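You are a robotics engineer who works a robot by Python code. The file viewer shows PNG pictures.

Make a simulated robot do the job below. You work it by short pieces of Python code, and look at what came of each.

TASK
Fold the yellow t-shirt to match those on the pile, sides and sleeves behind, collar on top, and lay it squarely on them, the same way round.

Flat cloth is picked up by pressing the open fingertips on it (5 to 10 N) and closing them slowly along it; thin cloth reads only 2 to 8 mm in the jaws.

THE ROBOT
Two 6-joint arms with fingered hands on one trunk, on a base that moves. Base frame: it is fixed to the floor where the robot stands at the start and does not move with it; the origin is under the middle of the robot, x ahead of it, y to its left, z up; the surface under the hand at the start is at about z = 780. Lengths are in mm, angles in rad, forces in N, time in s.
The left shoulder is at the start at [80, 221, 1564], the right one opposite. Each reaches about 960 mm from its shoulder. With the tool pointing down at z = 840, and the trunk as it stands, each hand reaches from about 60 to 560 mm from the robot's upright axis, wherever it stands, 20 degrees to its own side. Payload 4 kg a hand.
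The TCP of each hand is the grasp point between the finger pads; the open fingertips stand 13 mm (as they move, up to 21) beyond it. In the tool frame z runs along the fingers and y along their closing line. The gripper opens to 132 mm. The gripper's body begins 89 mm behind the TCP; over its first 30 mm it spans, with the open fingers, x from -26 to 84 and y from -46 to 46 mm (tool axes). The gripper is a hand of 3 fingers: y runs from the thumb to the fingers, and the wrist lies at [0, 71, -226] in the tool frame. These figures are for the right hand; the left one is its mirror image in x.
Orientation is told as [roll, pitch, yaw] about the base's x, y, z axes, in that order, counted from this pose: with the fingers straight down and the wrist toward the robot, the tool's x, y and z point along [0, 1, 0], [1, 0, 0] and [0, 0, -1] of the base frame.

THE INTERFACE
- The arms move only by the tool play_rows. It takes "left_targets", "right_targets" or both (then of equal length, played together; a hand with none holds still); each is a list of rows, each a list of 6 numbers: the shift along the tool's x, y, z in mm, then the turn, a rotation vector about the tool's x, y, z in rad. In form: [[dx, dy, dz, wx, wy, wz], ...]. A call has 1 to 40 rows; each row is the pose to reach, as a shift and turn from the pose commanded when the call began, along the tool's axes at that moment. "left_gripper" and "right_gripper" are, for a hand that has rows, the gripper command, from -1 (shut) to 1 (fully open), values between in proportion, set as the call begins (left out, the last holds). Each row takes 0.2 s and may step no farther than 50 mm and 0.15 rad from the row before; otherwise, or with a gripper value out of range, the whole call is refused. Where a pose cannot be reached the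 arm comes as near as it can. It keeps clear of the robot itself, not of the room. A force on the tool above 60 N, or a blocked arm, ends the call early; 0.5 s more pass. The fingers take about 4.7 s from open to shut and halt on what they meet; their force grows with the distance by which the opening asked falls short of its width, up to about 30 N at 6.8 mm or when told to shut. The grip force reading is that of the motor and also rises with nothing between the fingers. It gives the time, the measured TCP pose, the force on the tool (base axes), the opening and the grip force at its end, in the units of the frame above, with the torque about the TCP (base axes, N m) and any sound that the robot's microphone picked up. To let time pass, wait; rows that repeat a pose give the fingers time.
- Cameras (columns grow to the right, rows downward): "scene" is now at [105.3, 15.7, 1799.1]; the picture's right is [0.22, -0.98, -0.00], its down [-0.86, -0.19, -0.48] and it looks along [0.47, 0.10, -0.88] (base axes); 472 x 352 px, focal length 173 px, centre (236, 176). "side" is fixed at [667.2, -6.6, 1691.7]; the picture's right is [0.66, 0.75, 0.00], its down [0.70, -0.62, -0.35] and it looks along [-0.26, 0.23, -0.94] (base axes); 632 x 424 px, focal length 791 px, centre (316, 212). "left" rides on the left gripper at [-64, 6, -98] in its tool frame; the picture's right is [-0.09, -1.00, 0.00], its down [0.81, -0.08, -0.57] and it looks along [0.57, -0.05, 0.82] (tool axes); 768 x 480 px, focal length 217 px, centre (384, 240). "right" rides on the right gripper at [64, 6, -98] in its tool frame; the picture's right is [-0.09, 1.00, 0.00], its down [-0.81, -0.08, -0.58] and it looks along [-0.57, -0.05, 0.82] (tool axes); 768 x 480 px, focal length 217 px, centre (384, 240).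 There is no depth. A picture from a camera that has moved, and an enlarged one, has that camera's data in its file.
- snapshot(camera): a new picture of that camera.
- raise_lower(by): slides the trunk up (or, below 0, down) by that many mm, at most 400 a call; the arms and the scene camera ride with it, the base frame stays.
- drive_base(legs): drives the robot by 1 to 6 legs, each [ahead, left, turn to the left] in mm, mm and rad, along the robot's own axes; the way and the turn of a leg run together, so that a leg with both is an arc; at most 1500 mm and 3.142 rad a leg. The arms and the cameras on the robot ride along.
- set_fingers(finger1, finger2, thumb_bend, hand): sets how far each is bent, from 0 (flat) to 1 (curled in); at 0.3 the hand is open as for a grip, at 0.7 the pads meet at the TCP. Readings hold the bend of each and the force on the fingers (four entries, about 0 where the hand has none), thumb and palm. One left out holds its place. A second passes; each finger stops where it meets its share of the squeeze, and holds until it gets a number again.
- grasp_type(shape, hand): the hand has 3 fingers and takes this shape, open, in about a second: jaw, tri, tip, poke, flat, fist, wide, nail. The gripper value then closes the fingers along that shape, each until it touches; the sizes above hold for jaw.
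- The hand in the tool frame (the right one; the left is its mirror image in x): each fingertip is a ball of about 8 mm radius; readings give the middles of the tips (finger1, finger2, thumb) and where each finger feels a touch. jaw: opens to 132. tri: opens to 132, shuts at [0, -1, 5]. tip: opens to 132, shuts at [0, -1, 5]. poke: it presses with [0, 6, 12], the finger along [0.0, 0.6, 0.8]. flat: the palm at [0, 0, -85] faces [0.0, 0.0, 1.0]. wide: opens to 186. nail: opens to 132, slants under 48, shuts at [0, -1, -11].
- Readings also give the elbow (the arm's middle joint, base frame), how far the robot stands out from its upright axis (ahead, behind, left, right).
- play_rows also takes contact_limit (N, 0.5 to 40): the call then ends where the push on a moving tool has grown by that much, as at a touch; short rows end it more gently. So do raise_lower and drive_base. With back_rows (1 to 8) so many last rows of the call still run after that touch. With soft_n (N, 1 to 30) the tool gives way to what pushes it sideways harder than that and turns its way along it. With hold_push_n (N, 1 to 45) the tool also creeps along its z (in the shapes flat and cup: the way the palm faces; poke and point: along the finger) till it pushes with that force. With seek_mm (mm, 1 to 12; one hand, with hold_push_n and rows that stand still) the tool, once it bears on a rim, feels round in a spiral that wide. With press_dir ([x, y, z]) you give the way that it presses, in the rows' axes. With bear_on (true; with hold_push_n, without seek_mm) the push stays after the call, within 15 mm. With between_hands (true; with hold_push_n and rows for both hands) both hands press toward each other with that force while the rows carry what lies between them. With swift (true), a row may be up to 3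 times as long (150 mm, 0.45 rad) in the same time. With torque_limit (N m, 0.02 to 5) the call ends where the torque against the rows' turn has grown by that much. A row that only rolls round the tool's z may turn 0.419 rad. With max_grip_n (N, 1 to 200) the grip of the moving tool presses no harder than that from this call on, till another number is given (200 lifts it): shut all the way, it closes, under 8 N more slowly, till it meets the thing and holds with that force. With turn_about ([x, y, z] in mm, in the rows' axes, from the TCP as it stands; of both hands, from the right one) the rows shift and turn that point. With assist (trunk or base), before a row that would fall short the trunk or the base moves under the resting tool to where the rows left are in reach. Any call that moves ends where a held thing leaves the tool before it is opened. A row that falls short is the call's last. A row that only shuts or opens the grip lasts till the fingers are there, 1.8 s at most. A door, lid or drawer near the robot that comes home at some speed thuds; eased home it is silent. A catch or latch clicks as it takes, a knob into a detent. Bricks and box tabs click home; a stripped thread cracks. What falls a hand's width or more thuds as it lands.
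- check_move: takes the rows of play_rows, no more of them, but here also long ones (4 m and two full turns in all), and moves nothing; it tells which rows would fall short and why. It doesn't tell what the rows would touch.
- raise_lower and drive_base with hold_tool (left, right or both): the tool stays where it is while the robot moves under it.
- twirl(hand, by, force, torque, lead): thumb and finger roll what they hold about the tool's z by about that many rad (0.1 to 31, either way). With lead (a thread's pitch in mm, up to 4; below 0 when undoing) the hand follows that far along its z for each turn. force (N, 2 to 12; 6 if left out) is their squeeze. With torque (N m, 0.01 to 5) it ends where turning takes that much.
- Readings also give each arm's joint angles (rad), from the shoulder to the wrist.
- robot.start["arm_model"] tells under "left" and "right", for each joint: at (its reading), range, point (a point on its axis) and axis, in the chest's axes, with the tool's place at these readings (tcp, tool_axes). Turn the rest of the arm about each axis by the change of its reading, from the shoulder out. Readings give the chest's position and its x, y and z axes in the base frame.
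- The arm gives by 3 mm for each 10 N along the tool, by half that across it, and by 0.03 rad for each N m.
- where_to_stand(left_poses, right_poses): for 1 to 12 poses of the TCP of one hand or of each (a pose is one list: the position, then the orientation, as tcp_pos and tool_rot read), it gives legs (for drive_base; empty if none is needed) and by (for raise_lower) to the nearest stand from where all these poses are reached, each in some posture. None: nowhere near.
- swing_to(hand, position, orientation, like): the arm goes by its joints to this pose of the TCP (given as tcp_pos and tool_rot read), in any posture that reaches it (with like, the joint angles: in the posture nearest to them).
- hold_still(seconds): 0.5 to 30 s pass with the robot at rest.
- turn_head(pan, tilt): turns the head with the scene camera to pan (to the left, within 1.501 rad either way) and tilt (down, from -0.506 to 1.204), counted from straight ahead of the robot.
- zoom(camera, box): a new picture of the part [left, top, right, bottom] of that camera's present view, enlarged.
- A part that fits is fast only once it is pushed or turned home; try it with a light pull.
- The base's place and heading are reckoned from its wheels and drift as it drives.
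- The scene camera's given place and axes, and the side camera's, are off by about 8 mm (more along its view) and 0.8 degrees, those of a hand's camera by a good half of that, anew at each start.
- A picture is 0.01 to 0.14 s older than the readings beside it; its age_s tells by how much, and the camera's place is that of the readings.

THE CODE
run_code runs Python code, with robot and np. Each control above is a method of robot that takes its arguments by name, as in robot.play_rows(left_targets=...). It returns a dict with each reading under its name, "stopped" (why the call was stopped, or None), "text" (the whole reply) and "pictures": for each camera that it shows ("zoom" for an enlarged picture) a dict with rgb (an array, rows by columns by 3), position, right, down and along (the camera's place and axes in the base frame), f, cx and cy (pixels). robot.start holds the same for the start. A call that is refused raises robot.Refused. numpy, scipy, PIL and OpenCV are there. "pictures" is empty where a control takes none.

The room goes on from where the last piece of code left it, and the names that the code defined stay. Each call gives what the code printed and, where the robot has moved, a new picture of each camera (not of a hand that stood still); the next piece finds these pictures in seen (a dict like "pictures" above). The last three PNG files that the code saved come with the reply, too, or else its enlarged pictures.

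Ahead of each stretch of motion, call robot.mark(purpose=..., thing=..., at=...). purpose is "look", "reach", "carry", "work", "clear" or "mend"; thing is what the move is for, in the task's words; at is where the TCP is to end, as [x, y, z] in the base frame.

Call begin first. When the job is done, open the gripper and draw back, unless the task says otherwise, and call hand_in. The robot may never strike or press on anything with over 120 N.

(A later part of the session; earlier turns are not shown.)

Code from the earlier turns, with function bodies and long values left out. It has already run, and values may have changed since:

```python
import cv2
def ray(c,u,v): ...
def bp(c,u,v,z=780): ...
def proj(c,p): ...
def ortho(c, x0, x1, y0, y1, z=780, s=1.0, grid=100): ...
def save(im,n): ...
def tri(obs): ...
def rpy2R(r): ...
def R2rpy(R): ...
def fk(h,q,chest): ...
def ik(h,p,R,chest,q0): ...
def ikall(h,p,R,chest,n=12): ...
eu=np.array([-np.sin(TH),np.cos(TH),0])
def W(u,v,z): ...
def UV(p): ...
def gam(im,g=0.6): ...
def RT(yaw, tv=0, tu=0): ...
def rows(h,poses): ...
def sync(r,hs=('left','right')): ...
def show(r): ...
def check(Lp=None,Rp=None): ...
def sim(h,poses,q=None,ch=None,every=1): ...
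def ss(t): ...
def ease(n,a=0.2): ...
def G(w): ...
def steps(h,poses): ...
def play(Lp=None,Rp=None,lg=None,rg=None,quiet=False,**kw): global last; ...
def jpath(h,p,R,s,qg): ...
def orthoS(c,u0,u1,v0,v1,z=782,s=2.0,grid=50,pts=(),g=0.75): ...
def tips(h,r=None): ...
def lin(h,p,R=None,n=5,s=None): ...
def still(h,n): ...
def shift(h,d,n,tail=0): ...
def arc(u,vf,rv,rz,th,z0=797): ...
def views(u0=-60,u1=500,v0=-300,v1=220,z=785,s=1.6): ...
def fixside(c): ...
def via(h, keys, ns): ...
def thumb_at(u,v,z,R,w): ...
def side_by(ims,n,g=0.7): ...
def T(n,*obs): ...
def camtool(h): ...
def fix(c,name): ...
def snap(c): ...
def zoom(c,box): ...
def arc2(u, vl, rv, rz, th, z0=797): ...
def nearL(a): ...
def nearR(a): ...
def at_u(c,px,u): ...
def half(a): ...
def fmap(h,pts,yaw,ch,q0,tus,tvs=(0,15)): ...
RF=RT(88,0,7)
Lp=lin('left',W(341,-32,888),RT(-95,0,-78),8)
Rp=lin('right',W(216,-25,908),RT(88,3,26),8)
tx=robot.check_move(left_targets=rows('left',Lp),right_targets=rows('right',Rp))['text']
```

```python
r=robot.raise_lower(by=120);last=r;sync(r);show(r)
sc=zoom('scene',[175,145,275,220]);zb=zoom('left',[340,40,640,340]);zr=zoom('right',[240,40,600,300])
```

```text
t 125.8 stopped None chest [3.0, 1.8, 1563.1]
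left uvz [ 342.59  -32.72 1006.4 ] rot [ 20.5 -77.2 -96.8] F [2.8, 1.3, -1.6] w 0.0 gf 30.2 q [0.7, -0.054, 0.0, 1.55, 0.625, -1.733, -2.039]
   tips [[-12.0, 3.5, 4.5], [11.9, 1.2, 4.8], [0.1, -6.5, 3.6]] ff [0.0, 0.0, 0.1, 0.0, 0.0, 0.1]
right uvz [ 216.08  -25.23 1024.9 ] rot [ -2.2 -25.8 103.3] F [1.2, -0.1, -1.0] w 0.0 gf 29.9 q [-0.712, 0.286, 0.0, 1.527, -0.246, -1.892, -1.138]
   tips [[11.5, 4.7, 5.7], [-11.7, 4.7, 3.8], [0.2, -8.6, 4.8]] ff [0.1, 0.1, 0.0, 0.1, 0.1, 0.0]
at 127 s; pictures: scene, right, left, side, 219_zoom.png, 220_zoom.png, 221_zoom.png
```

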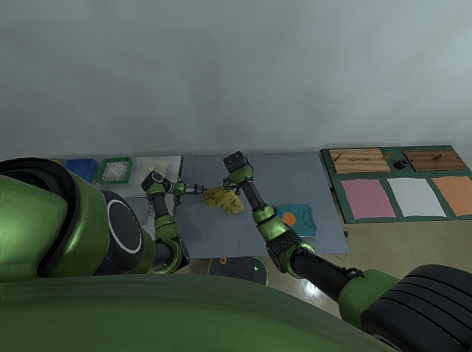

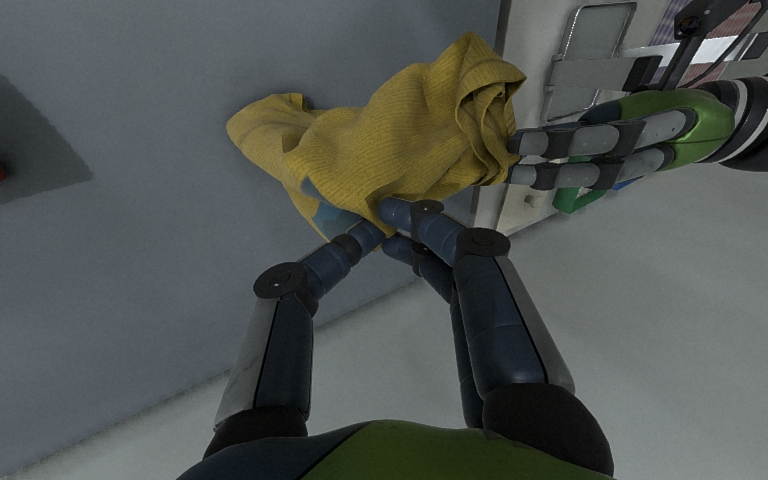

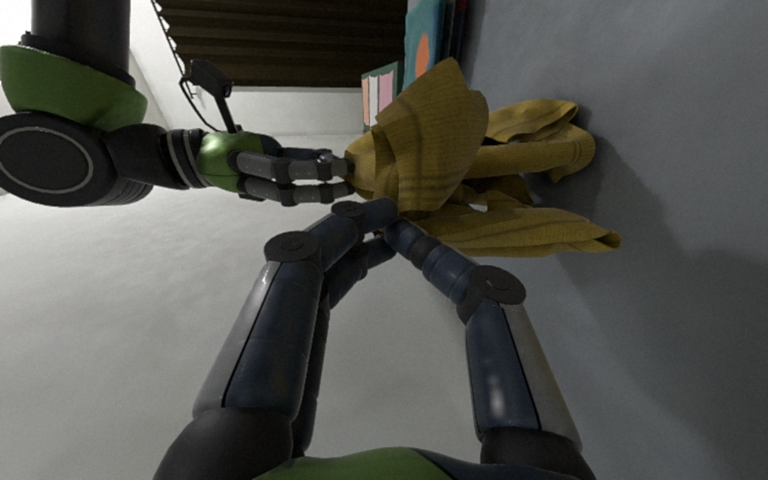

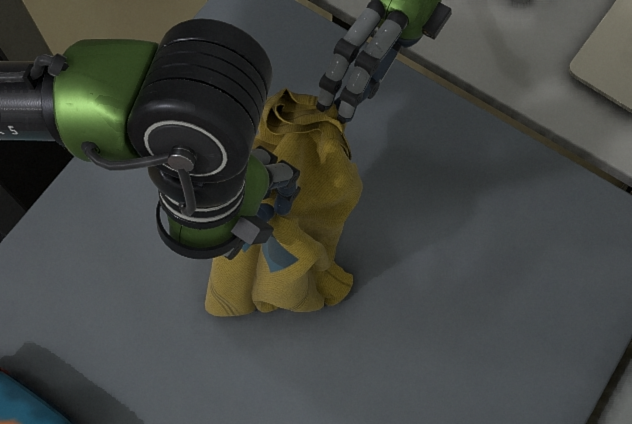

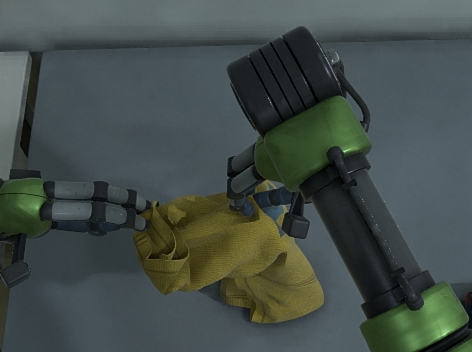

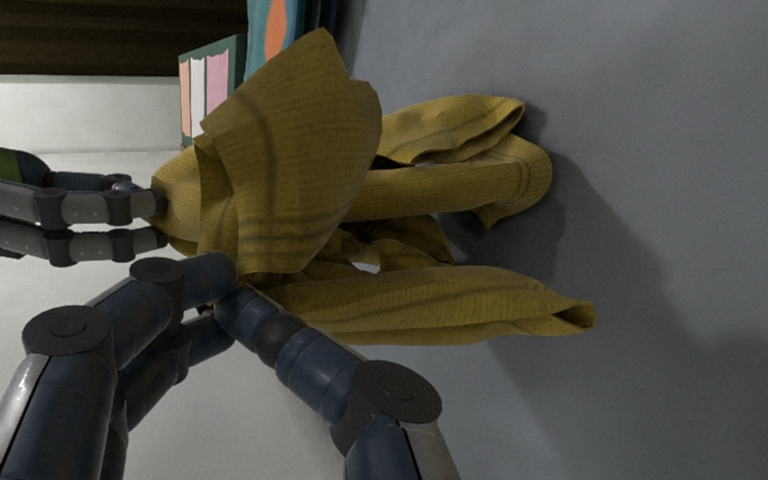

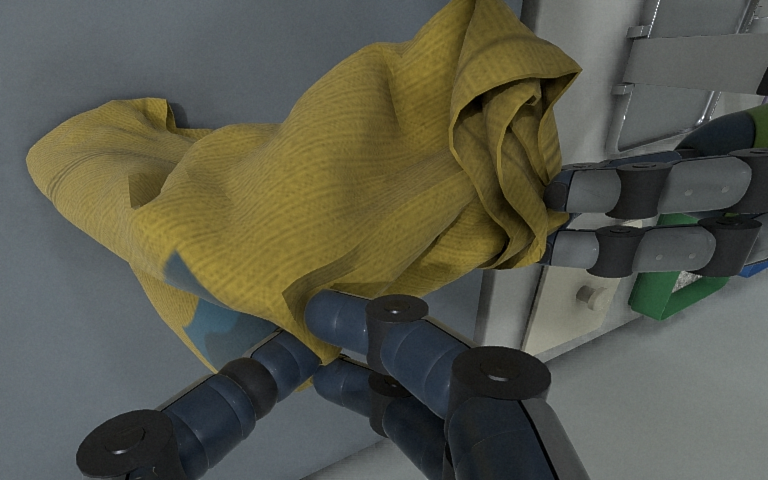

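```python
za=zoom('side',[180,200,390,341]);zb=zoom('left',[430,80,660,280]);zs=zoom('scene',[195,175,255,220]);zr=zoom('right',[210,70,370,250])
side_by([za['rgb'],zs['rgb']],'o1.png');side_by([zb['rgb'],zr['rgb']],'o2.png')
```

```text
at 127 s; pictures: o1.png, o2.png
```

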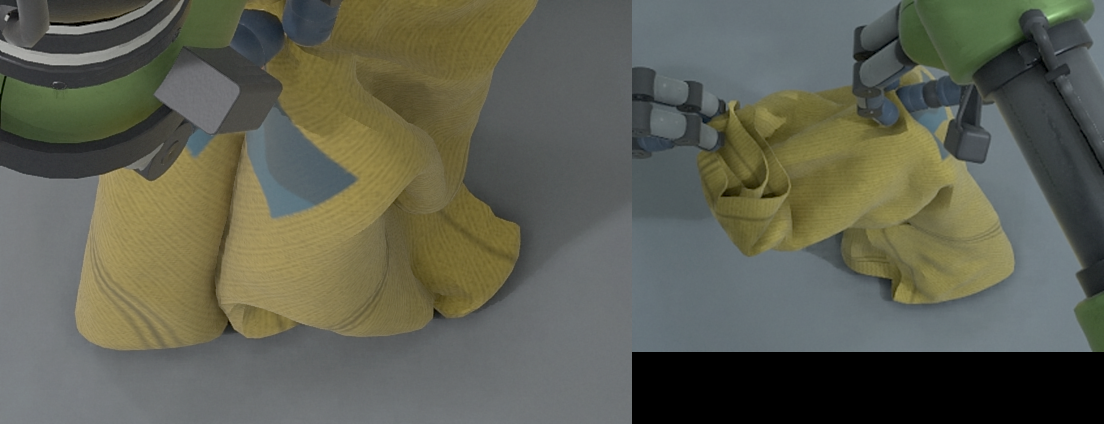

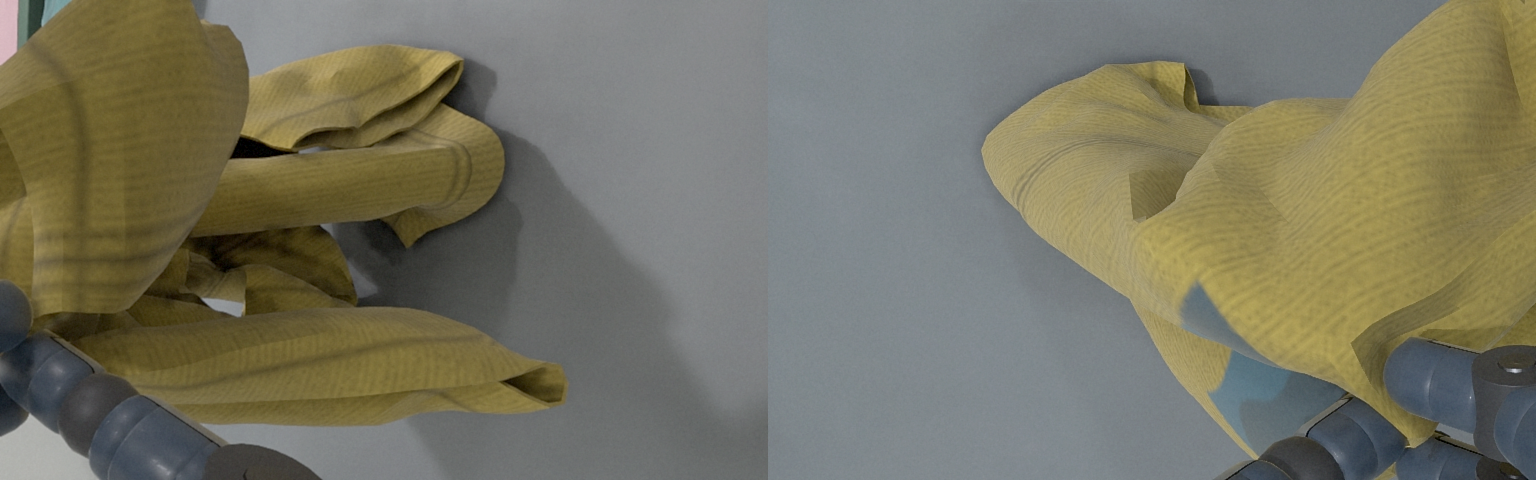

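```python
T('near cuff',(zb,462,60),(zr,1185-768,64),(zs,893-632,303))
T('near shoulder low',(za,80,335),(zr,985-768,145),(zs,1013-632,272))
Rp=via('right',[(W(150,-15,990),RT(88,2,24)),(W(60,5,905),RT(88,0,22)),(W(5,20,835),RT(88,0,22))],[4,6,5])
Lp=via('left',[(W(275,-22,990),RT(-95,0,-74)),(W(170,-2,955),RT(-95,0,-68)),(W(100,14,915),RT(-95,0,-64))],[4,6,5])
print(steps('left',Lp),steps('right',Rp))
q1,a_=sim('left',Lp,every=4);q2,b_=sim('right',Rp,every=4)
tx=robot.check_move(left_targets=rows('left',Lp),right_targets=rows('right',Rp))['text'];print(tx)
```

```text
near cuff [227.76 -88.49 784.3 ] [1.1, 3.2, 3.5]
near shoulder low [135.78 -69.48 784.3 ] [1.1, 1.4, 2.1]
(np.float64(23.060839559971363), 0.023074538545301115) (np.float64(24.733093180104888), 0.010976517645329798)
left 0 err 0.0 [ 0.67 -0.05  1.54  0.62 -1.71 -2.02] tcp [ 335.  -32. 1005.] wrist [ 540.  -37. 1122.]
left 4 err 0.0 [ 0.42 -0.09  1.57  0.58 -1.53 -1.83] tcp [257. -19. 985.] wrist [ 453.  -25. 1118.]
left 8 err 0.0 [ 0.18 -0.06  1.5   0.51 -1.38 -1.64] tcp [186.  -5. 962.] wrist [ 371.  -12. 1108.]
left 12 err 0.0 [-0.02  0.04  1.33  0.43 -1.22 -1.47] tcp [117.  10. 926.] wrist [ 292.    4. 1085.]
left 14 err 0.0 [-0.07  0.07  1.26  0.41 -1.17 -1.44] tcp [100.  14. 915.] wrist [ 272.    8. 1077.]
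right 0 err 0.0 [-0.69  0.29  1.51 -0.25 -1.88 -1.15] tcp [ 209.  -24. 1021.] wrist [ 175.  -33. 1255.]
right 4 err 0.0 [-0.55  0.26  1.43 -0.28 -1.76 -1.28] tcp [134. -12. 978.] wrist [ 109.  -16. 1213.]
right 8 err 0.0 [-0.43  0.29  1.21 -0.3  -1.58 -1.35] tcp [ 73.   2. 920.] wrist [  54.    4. 1155.]
right 12 err 0.0 [-0.32  0.39  0.86 -0.32 -1.31 -1.38] tcp [ 18.  16. 853.] wrist [  -1.   19. 1089.]
right 14 err 0.0 [-0.29  0.44  0.72 -0.33 -1.22 -1.37] tcp [  5.  20. 835.] wrist [ -14.   23. 1071.]
every row is in reach
left fingertips at the last pose, as now bent (base frame): [[505.0, 21.0, 915.0], [528.0, 27.0, 914.0], [516.0, 29.0, 907.0]]
right fingertips at the last pose, as now bent (base frame): [[531.0, -57.0, 833.0], [554.0, -52.0, 834.0], [545.0, -67.0, 829.0]]
at 127 s; pictures: scene, side
```

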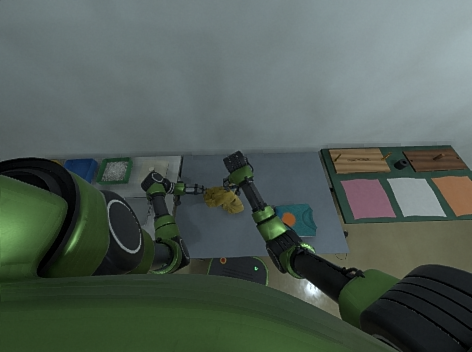

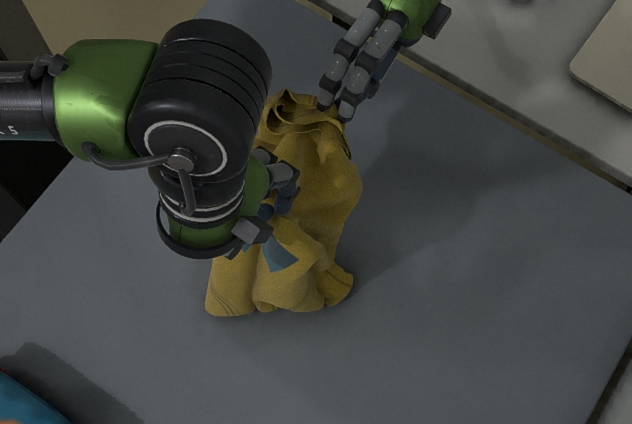

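```python
robot.mark(purpose='mend',thing='yellow t-shirt: lay it down to spread it again',at=[float(x) for x in W(5,20,835)])
r=play(Lp,Rp)
za=zoom('side',[100,170,480,424]);zs=zoom('scene',[195,160,295,235])
side_by([za['rgb'],cv2.resize(zs['rgb'],None,fx=1.2,fy=1.2)],'o1.png')
```

```text
t 130.3 stopped None chest [3.6, 0.5, 1563.2]
left uvz [ 99.09  13.97 915.3 ] rot [ 10.2 -63.7 -87.1] F [2.0, 1.3, -1.5] w 0.0 gf 30.0 q [-0.072, 0.059, 0.0, 1.288, 0.414, -1.18, -1.433]
   tips [[-12.0, 3.5, 4.5], [11.9, 1.2, 4.8], [0.2, -5.6, 3.2]] ff [0.0, 0.0, 0.0, 0.0, 0.1, 0.1]
right uvz [  5.31  19.74 835.8 ] rot [  0.6 -22.2 102.3] F [1.0, 0.1, 0.1] w 0.0 gf 29.6 q [-0.291, 0.412, 0.0, 0.778, -0.328, -1.239, -1.382]
   tips [[11.5, 4.7, 5.7], [-11.7, 4.7, 3.8], [0.2, -8.6, 4.8]] ff [0.0, 0.0, 0.0, 0.0, 0.0, 0.0]
at 130 s; pictures: scene, right, left, side, o1.png
```

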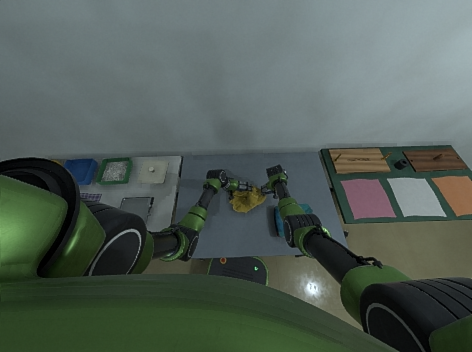

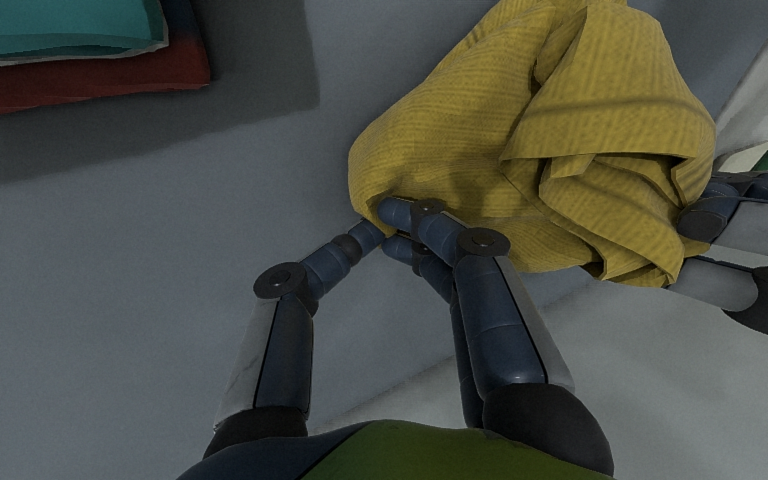

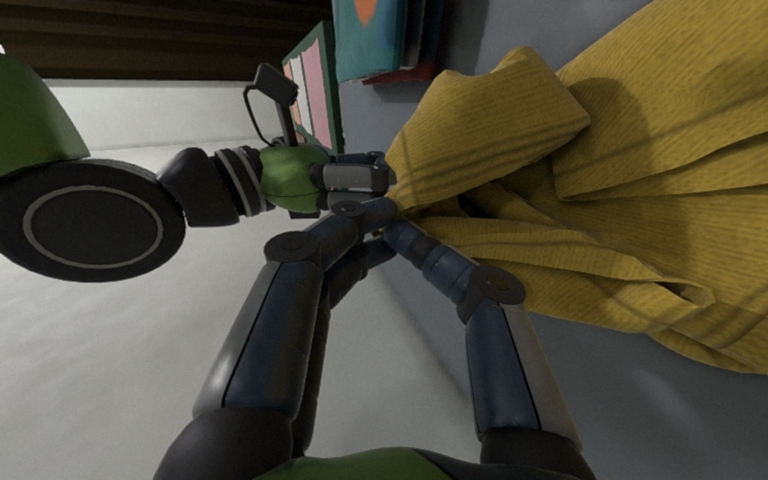

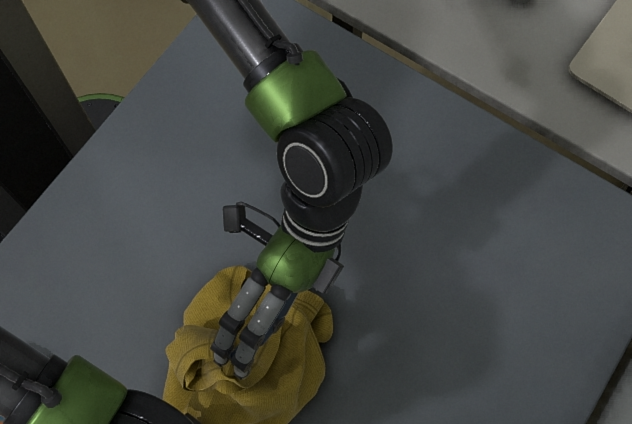

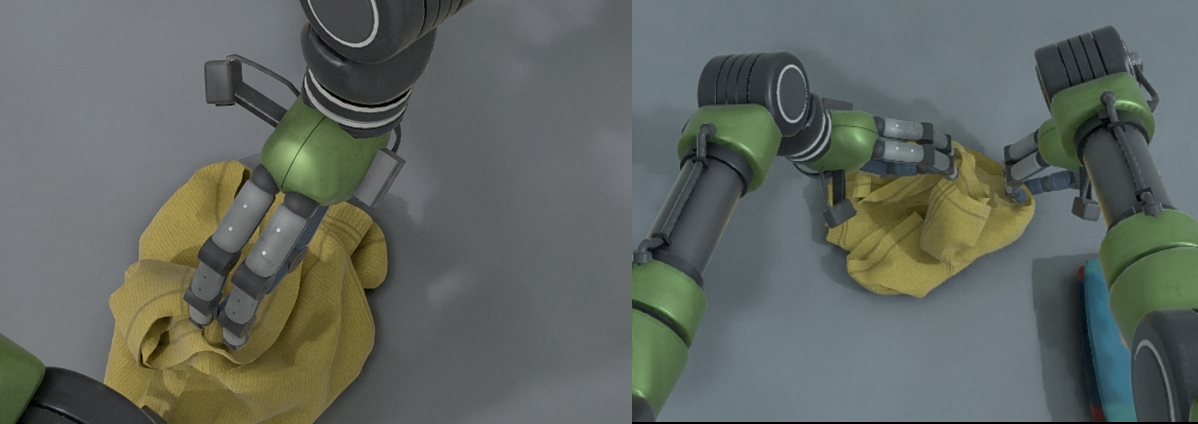

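```python
Rp=still('right',3)+via('right',[(W(-12,10,885),RT(90,0,20)),(W(-40,-130,915),RT(105,0,10)),(W(-40,-230,915),RT(125,0,0))],[3,5,5])
Lp=still('left',7)+via('left',[(W(20,60,935),RT(-95,0,-62)),(W(-75,100,905),RT(-100,0,-60))],[4,5])
print(steps('left',Lp),steps('right',Rp))
q1,a_=sim('left',Lp,every=4);q2,b_=sim('right',Rp,every=4)
tx=robot.check_move(left_targets=rows('left',Lp),right_targets=rows('right',Rp))['text'];print(tx)
if 'every row is in reach' in tx:
    robot.mark(purpose='mend',thing='yellow t-shirt: draw the hem off the shoulders',at=[float(x) for x in W(-75,100,905)])
    r=play(Lp,Rp,None,G(24))
    save(orthoS(snap('side'),-60,340,-200,200,z=790,s=2.2),'o1.png')
    zs=zoom('scene',[205,160,305,235])
    save(orthoS(zs,-140,300,-200,200,z=790,s=2.2),'o2.png')
```

```text
(np.float64(31.137422181845825), 0.026625629333501204) (np.float64(35.841903261766284), 0.10214664140771049)
left 0 err 0.0 [-0.07  0.07  1.26  0.41 -1.18 -1.44] tcp [100.  14. 915.] wrist [ 272.    8. 1077.]
left 4 err 0.0 [-0.07  0.07  1.26  0.41 -1.18 -1.44] tcp [100.  14. 915.] wrist [ 272.    8. 1077.]
left 8 err 0.0 [-0.13  0.14  1.21  0.39 -1.18 -1.37] tcp [ 70.  32. 925.] wrist [ 240.   26. 1089.]
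left 12 err 0.0 [-0.29  0.44  0.81  0.33 -1.01 -1.25] tcp [-27.  81. 924.] wrist [ 136.   72. 1095.]
left 14 err 2.7 [-0.35  0.74  0.21  0.36 -0.68 -1.33] tcp [-68.  97. 908.] wrist [  93.   83. 1083.]
left 15 err 7.7 [-0.36  0.74  0.21  0.34 -0.67 -1.31] tcp [-75. 100. 905.] wrist [  87.   79. 1083.]
right 0 err 0.0 [-0.29  0.44  0.72 -0.33 -1.22 -1.37] tcp [  5.  20. 835.] wrist [ -14.   23. 1071.]
right 4 err 0.0 [-0.28  0.35  0.97 -0.34 -1.36 -1.44] tcp [ -4.  15. 868.] wrist [ -19.   16. 1104.]
right 8 err 0.0 [-0.28  0.04  1.5  -0.44 -1.48 -1.63] tcp [-33. -66. 909.] wrist [ -21.  -76. 1145.]
right 12 err 0.0 [-0.4  -0.31  1.84 -0.59 -1.36 -1.76] tcp [ -41. -182.  915.] wrist [   3. -210. 1146.]
right 15 err 0.0 [-0.51 -0.45  1.93 -0.68 -1.28 -1.78] tcp [ -40. -230.  915.] wrist [  18. -271. 1141.]
left hand would fall short: row 16 (row 16: the arm is stretched; short by 8.0 mm and 0.0 rad; the last pose is in reach with the trunk moved by -50.0 mm; with assist the robot looks for a place from which the rows are in reach)
left fingertips at the last pose, as now bent (base frame): [[631.0, -127.0, 903.0], [654.0, -122.0, 905.0], [643.0, -118.0, 898.0]]
right fingertips at the last pose, as now bent (base frame): [[301.0, -172.0, 910.0], [316.0, -154.0, 911.0], [318.0, -171.0, 911.0]]
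at 130 s; pictures: scene, side
```

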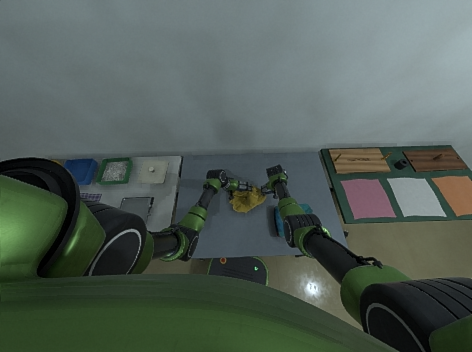

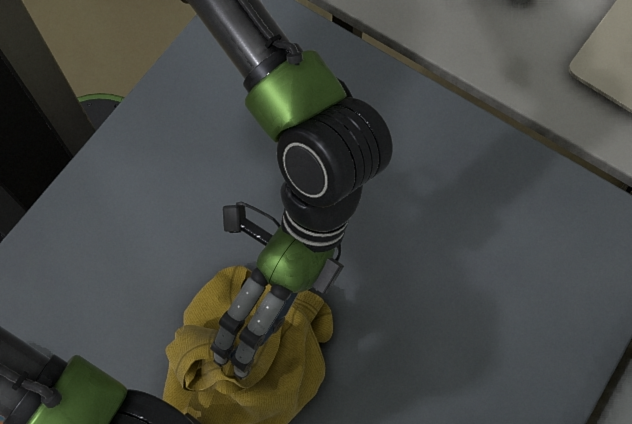

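```python
Lp=still('left',7)+via('left',[(W(25,55,932),RT(-95,0,-62)),(W(-55,85,905),RT(-100,0,-62))],[4,5])
tx=robot.check_move(left_targets=rows('left',Lp),right_targets=rows('right',Rp))['text'];print(tx)
if 'every row is in reach' in tx:
    robot.mark(purpose='mend',thing='yellow t-shirt: draw the hem off the shoulders',at=[float(x) for x in W(-55,85,905)])
    r=play(Lp,Rp,None,G(24))
    save(orthoS(snap('side'),-60,340,-200,200,z=790,s=2.2),'o1.png')
    zs=zoom('scene',[205,160,305,235])
    save(orthoS(zs,-140,300,-200,200,z=790,s=2.2),'o2.png')
```

```text
every row is in reach
left fingertips at the last pose, as now bent (base frame): [[611.0, -111.0, 904.0], [635.0, -106.0, 905.0], [623.0, -103.0, 898.0]]
right fingertips at the last pose, as now bent (base frame): [[301.0, -172.0, 910.0], [316.0, -154.0, 911.0], [318.0, -171.0, 911.0]]
t 135.5 stopped None chest [2.8, -0.8, 1563.2]
left uvz [-55.32  85.69 904.1 ] rot [ 18.3 -59.9 -96.3] F [1.8, 1.0, -1.0] w 0.0 gf 30.6 q [-0.33, 0.545, 0.0, 0.555, 0.347, -0.813, -1.306]
   tips [[-12.0, 3.5, 4.5], [11.9, 1.2, 4.8], [0.2, -5.6, 3.2]] ff [0.0, 0.1, 0.0, 0.1, 0.1, 0.1]
right uvz [ -39.67 -230.95  915.7 ] rot [ -0.1  -0.1 139.1] F [0.4, 0.2, 0.0] w 25.5 gf 0.0 q [-0.52, -0.463, 0.0, 1.943, -0.684, -1.285, -1.772]
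   tips [[12.2, 19.7, 4.4], [-11.5, 20.2, 5.2], [-0.1, -21.2, 3.8]] ff [0.0, 0.1, 0.1, 0.0, 0.1, 0.0]
at 136 s; pictures: scene, right, left, side, o1.png, o2.png
```

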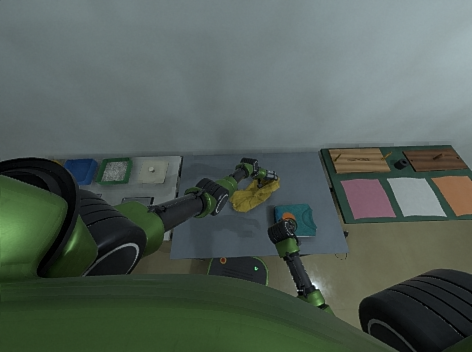

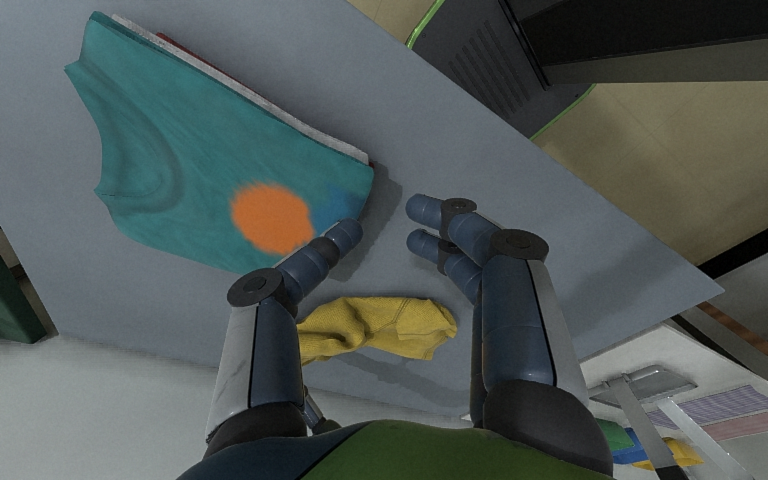

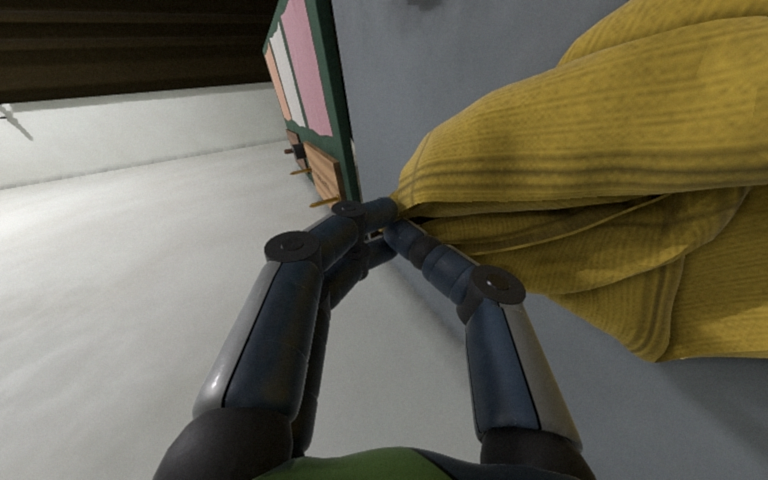

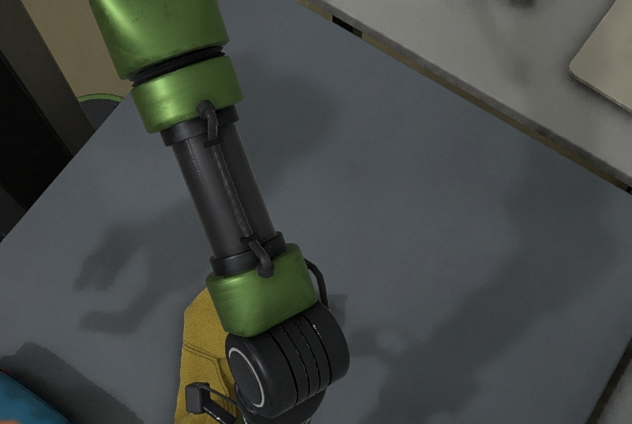

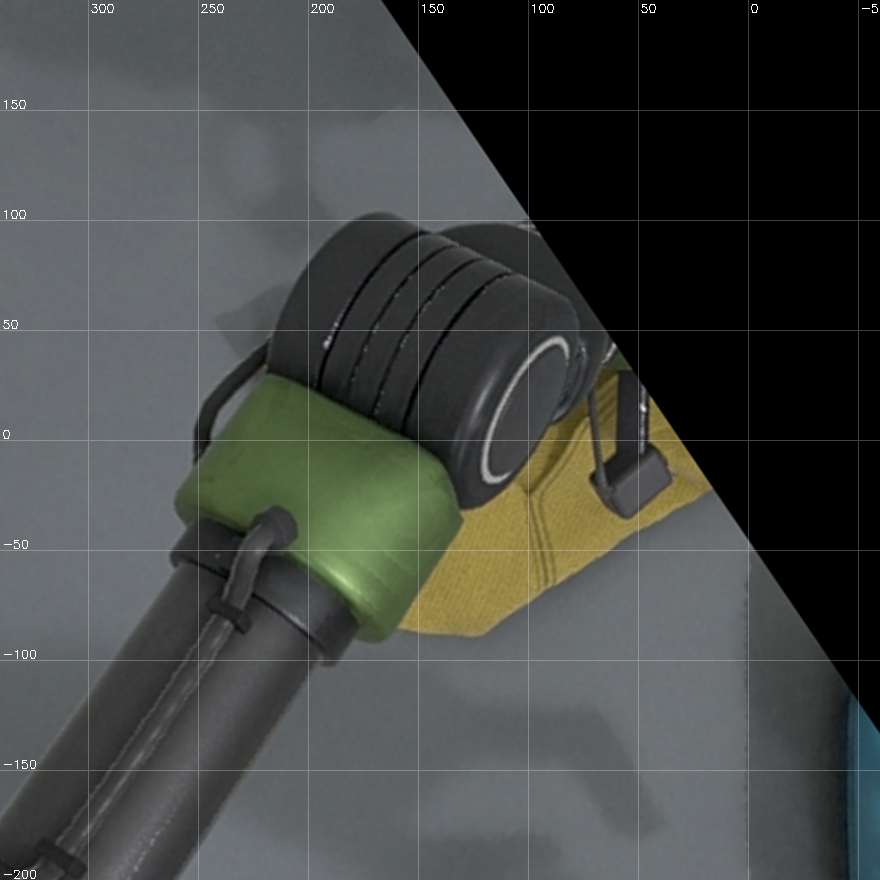

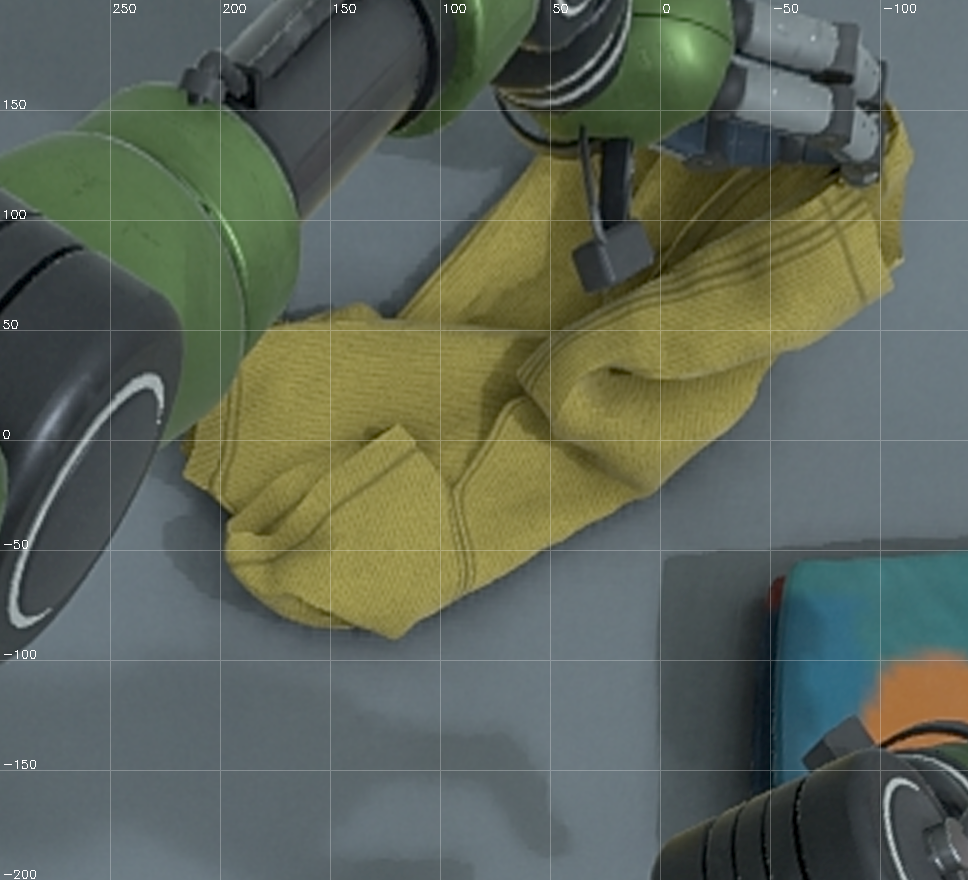

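```python
Lp=still('left',3)+via('left',[(W(30,120,915),RT(-125,0,-42)),(W(200,135,890),RT(-172,0,0))],[6,9])
print(steps('left',Lp));q1,a_=sim('left',Lp,every=3)
tx=robot.check_move(left_targets=rows('left',Lp))['text'];print(tx)
if 'every row is in reach' in tx:
    robot.mark(purpose='mend',thing='yellow t-shirt: go to the far sleeve',at=[float(x) for x in W(200,135,890)])
    r=play(Lp,None,G(24))
    save(orthoS(snap('side'),-60,340,-200,200,z=790,s=2.2),'o1.png')
    zs=zoom('scene',[205,160,305,235])
    save(orthoS(zs,-140,300,-200,200,z=790,s=2.2),'o2.png')
```

```text
(np.float64(25.606144185241767), 0.16198029369467992)
left 0 err 0.0 [-0.32  0.58  0.48  0.38 -0.78 -1.34] tcp [-55.  85. 905.] wrist [ 112.   73. 1072.]
left 3 err 0.0 [-0.32  0.56  0.52  0.34 -0.8  -1.33] tcp [-51.  87. 906.] wrist [ 113.   73. 1076.]
left 6 err 0.0 [-0.29  0.46  0.8   0.07 -0.91 -1.37] tcp [ -6. 107. 912.] wrist [ 127.   78. 1105.]
left 9 err 0.0 [-0.26  0.4   0.96 -0.15 -0.96 -1.56] tcp [ 49. 124. 914.] wrist [ 144.   81. 1126.]
left 12 err 0.0 [-0.22  0.37  1.03 -0.33 -0.95 -1.92] tcp [121. 131. 905.] wrist [ 165.   83. 1132.]
left 15 err 0.0 [-0.2   0.31  1.08 -0.46 -0.87 -2.25] tcp [184. 135. 893.] wrist [ 184.   70. 1121.]
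left 17 err 0.0 [-0.19  0.29  1.09 -0.49 -0.84 -2.33] tcp [200. 135. 890.] wrist [ 190.   65. 1116.]
every row is in reach
left fingertips at the last pose, as now bent (base frame): [[599.0, 166.0, 885.0], [611.0, 145.0, 885.0], [613.0, 158.0, 887.0]]
Traceback (most recent call last):
  File "code68", line 7, in <module>
    r=play(Lp,None,G(24))
  File "code9", line 9, in play
    r=robot.play_rows(**a,**kw);last=r;ok=not r['stopped']
Refused: row 12 steps farther than a row can; nothing moved
at 136 s; pictures: scene, side
```

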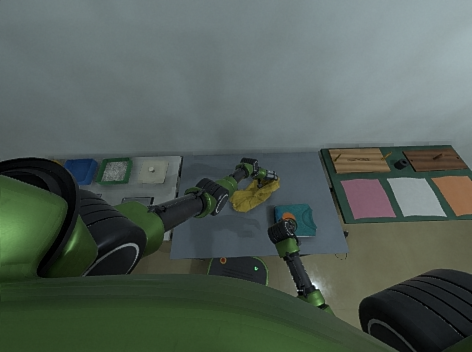

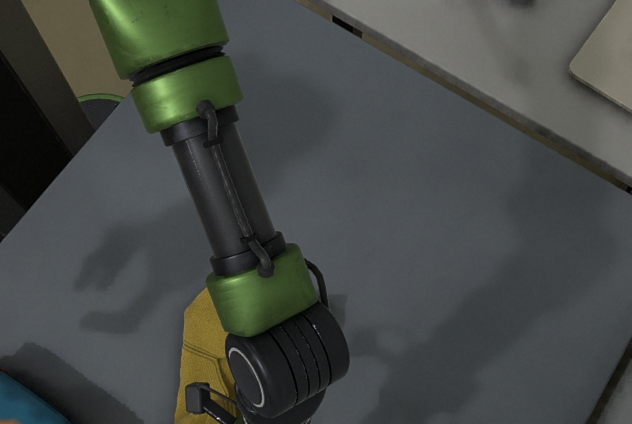

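```python
def go(Lp=None,Rp=None,lg=None,rg=None,**kw):
    a={}
    for h,pp in(('left',Lp),('right',Rp)):
        if pp is not None:
            s_=steps(h,pp)
            if s_[0]>50 or s_[1]>0.149: print('STEP TOO BIG',h,s_);return None
            a[h+'_targets']=rows(h,pp)
    tx=robot.check_move(**a)['text']
    if 'every row is in reach' not in tx: print(tx);return None
    return play(Lp,Rp,lg,rg,**kw)
Lp=still('left',3)+via('left',[(W(40,120,915),RT(-128,0,-38)),(W(240,130,890),RT(-172,0,0))],[7,11])
r=go(Lp,None,G(24))
save(orthoS(snap('side'),-60,340,-200,200,z=790,s=2.2),'o1.png')
zs=zoom('scene',[205,160,305,235])
save(orthoS(zs,-140,300,-200,200,z=790,s=2.2),'o2.png')
save(orthoS(snap('left'),-140,300,-200,200,z=790,s=2.2),'o3.png')
```

```text
t 140.8 stopped None chest [2.3, -0.2, 1563.2]
left uvz [240.35 130.38 890.8 ] rot [  -0.3    0.2 -157.7] F [0.8, -0.4, 0.3] w 24.3 gf 0.0 q [-0.122, 0.215, 0.0, 1.208, -0.443, -0.84, -2.431]
   tips [[-11.7, 20.0, 4.7], [12.5, 21.6, 5.6], [0.2, -21.0, 4.0]] ff [0.0, 0.1, 0.0, 0.0, 0.0, 0.1]
right uvz [ -39.11 -230.7   915.8 ] rot [ -0.1  -0.1 139.1] F [0.5, 0.0, 0.1] w 25.5 gf 0.1 q [-0.52, -0.463, 0.0, 1.943, -0.684, -1.285, -1.773]
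   tips [[12.2, 19.7, 4.4], [-11.5, 20.2, 5.2], [-0.1, -21.2, 3.8]] ff [0.0, 0.1, 0.0, 0.0, 0.0, 0.1]
at 141 s; pictures: scene, left, side, o1.png, o2.png, o3.png
```

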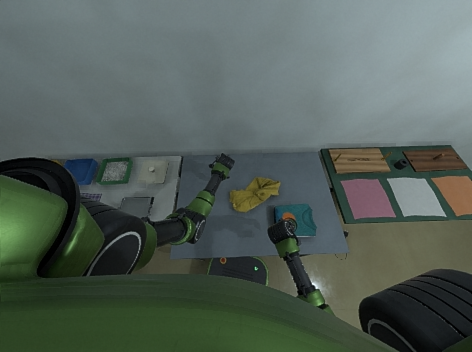

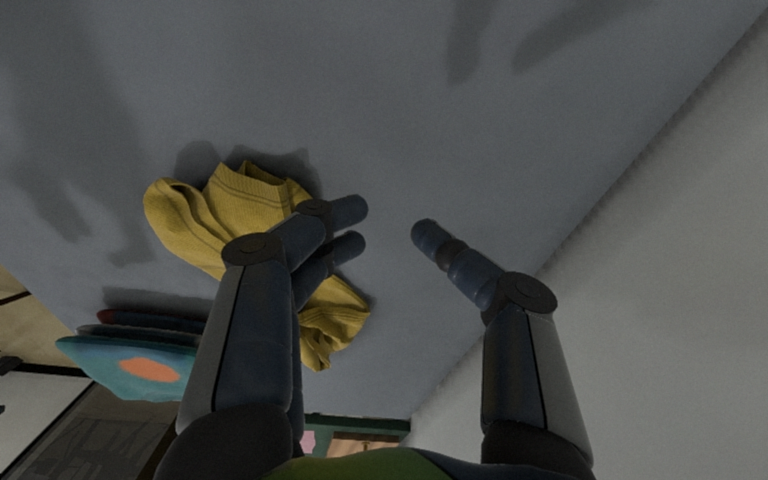

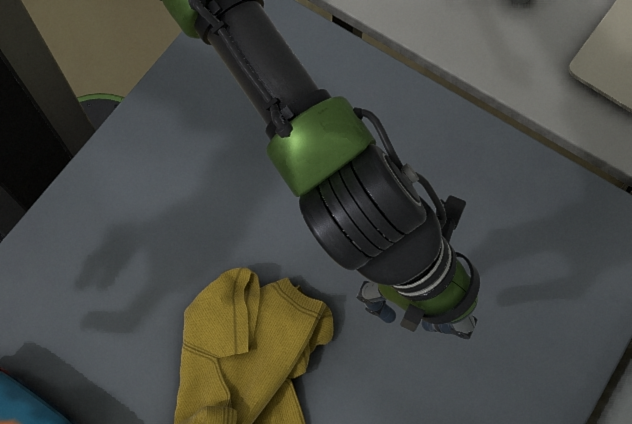

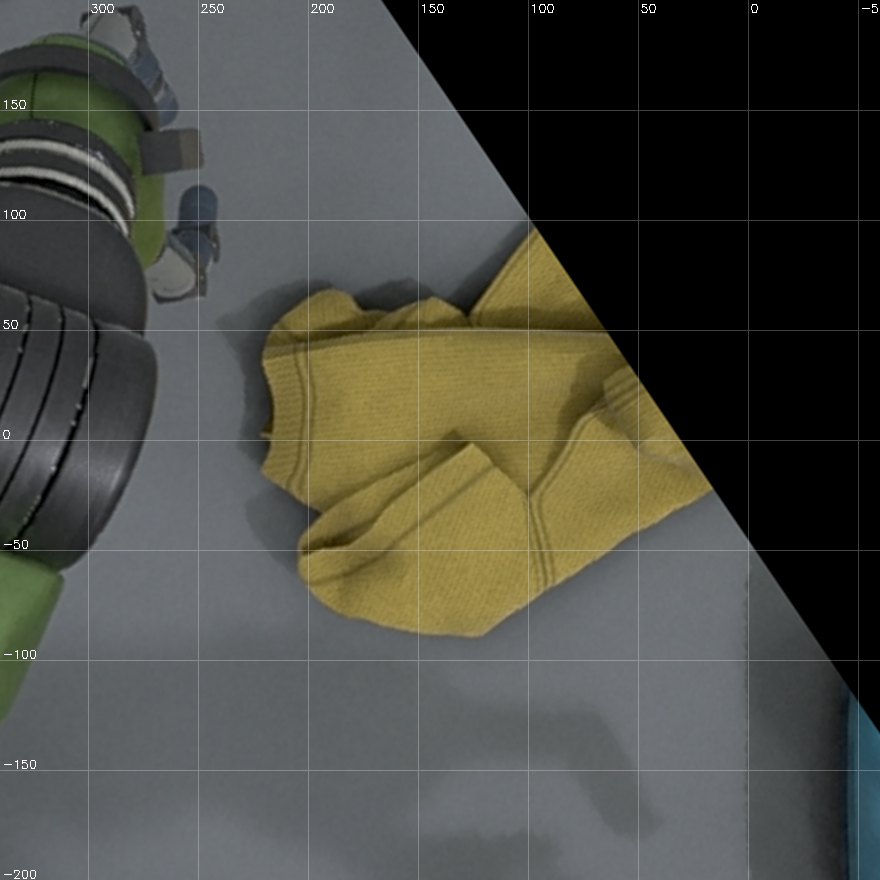

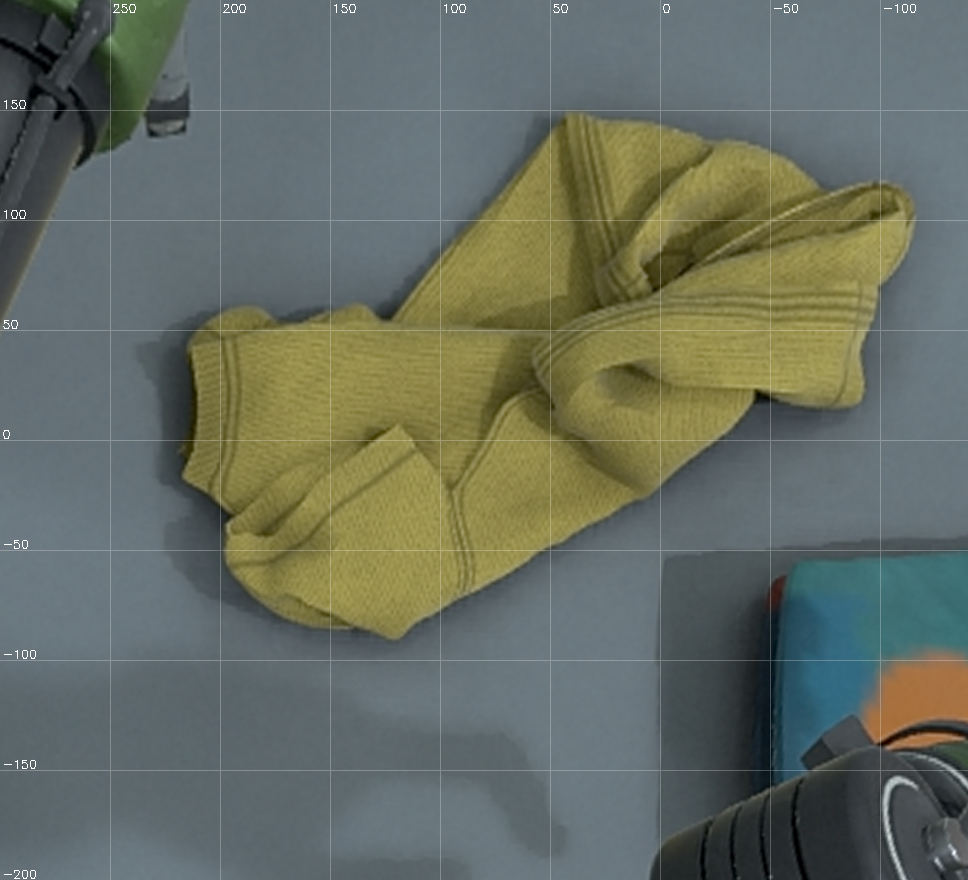

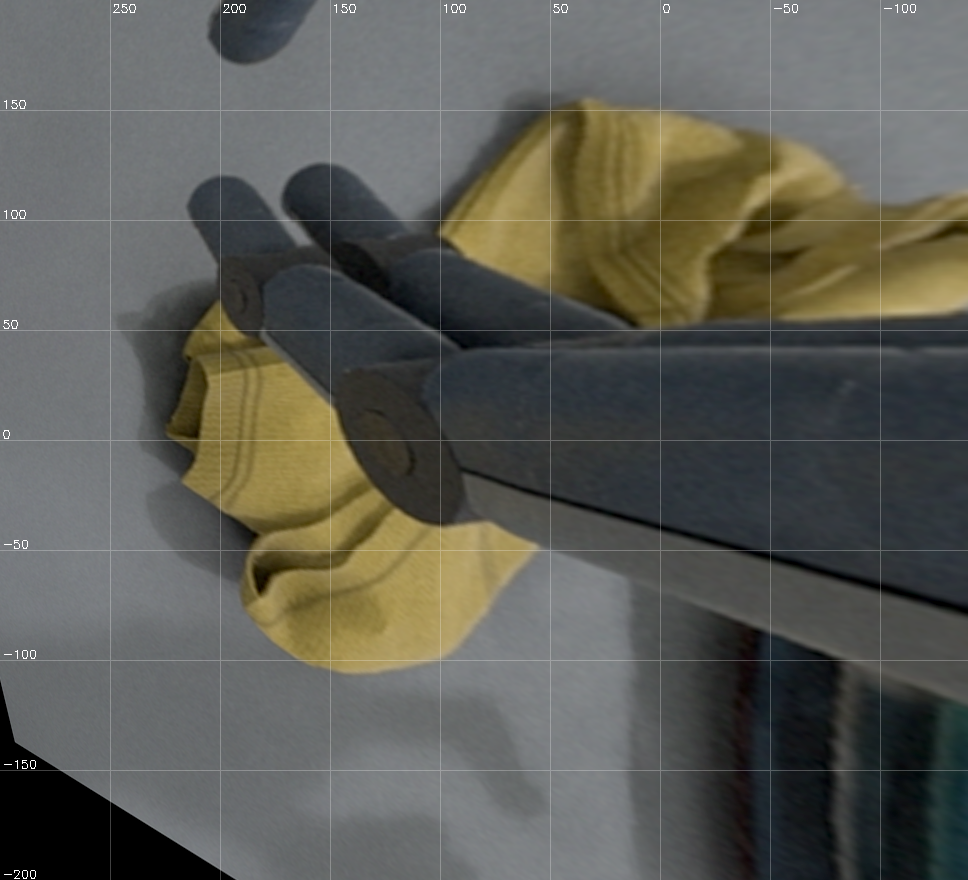

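```python
za=zoom('side',[190,255,350,362]);zb=zoom('left',[135,140,327,260]);zr=zoom('right',[370,280,498,360])
save(cv2.resize(gam(za['rgb'],0.7),None,fx=1.7,fy=1.7,interpolation=cv2.INTER_CUBIC),'o1.png')
side_by([zb['rgb'],zr['rgb']],'o2.png',0.65)
```

```text
at 141 s; pictures: o1.png, o2.png
```

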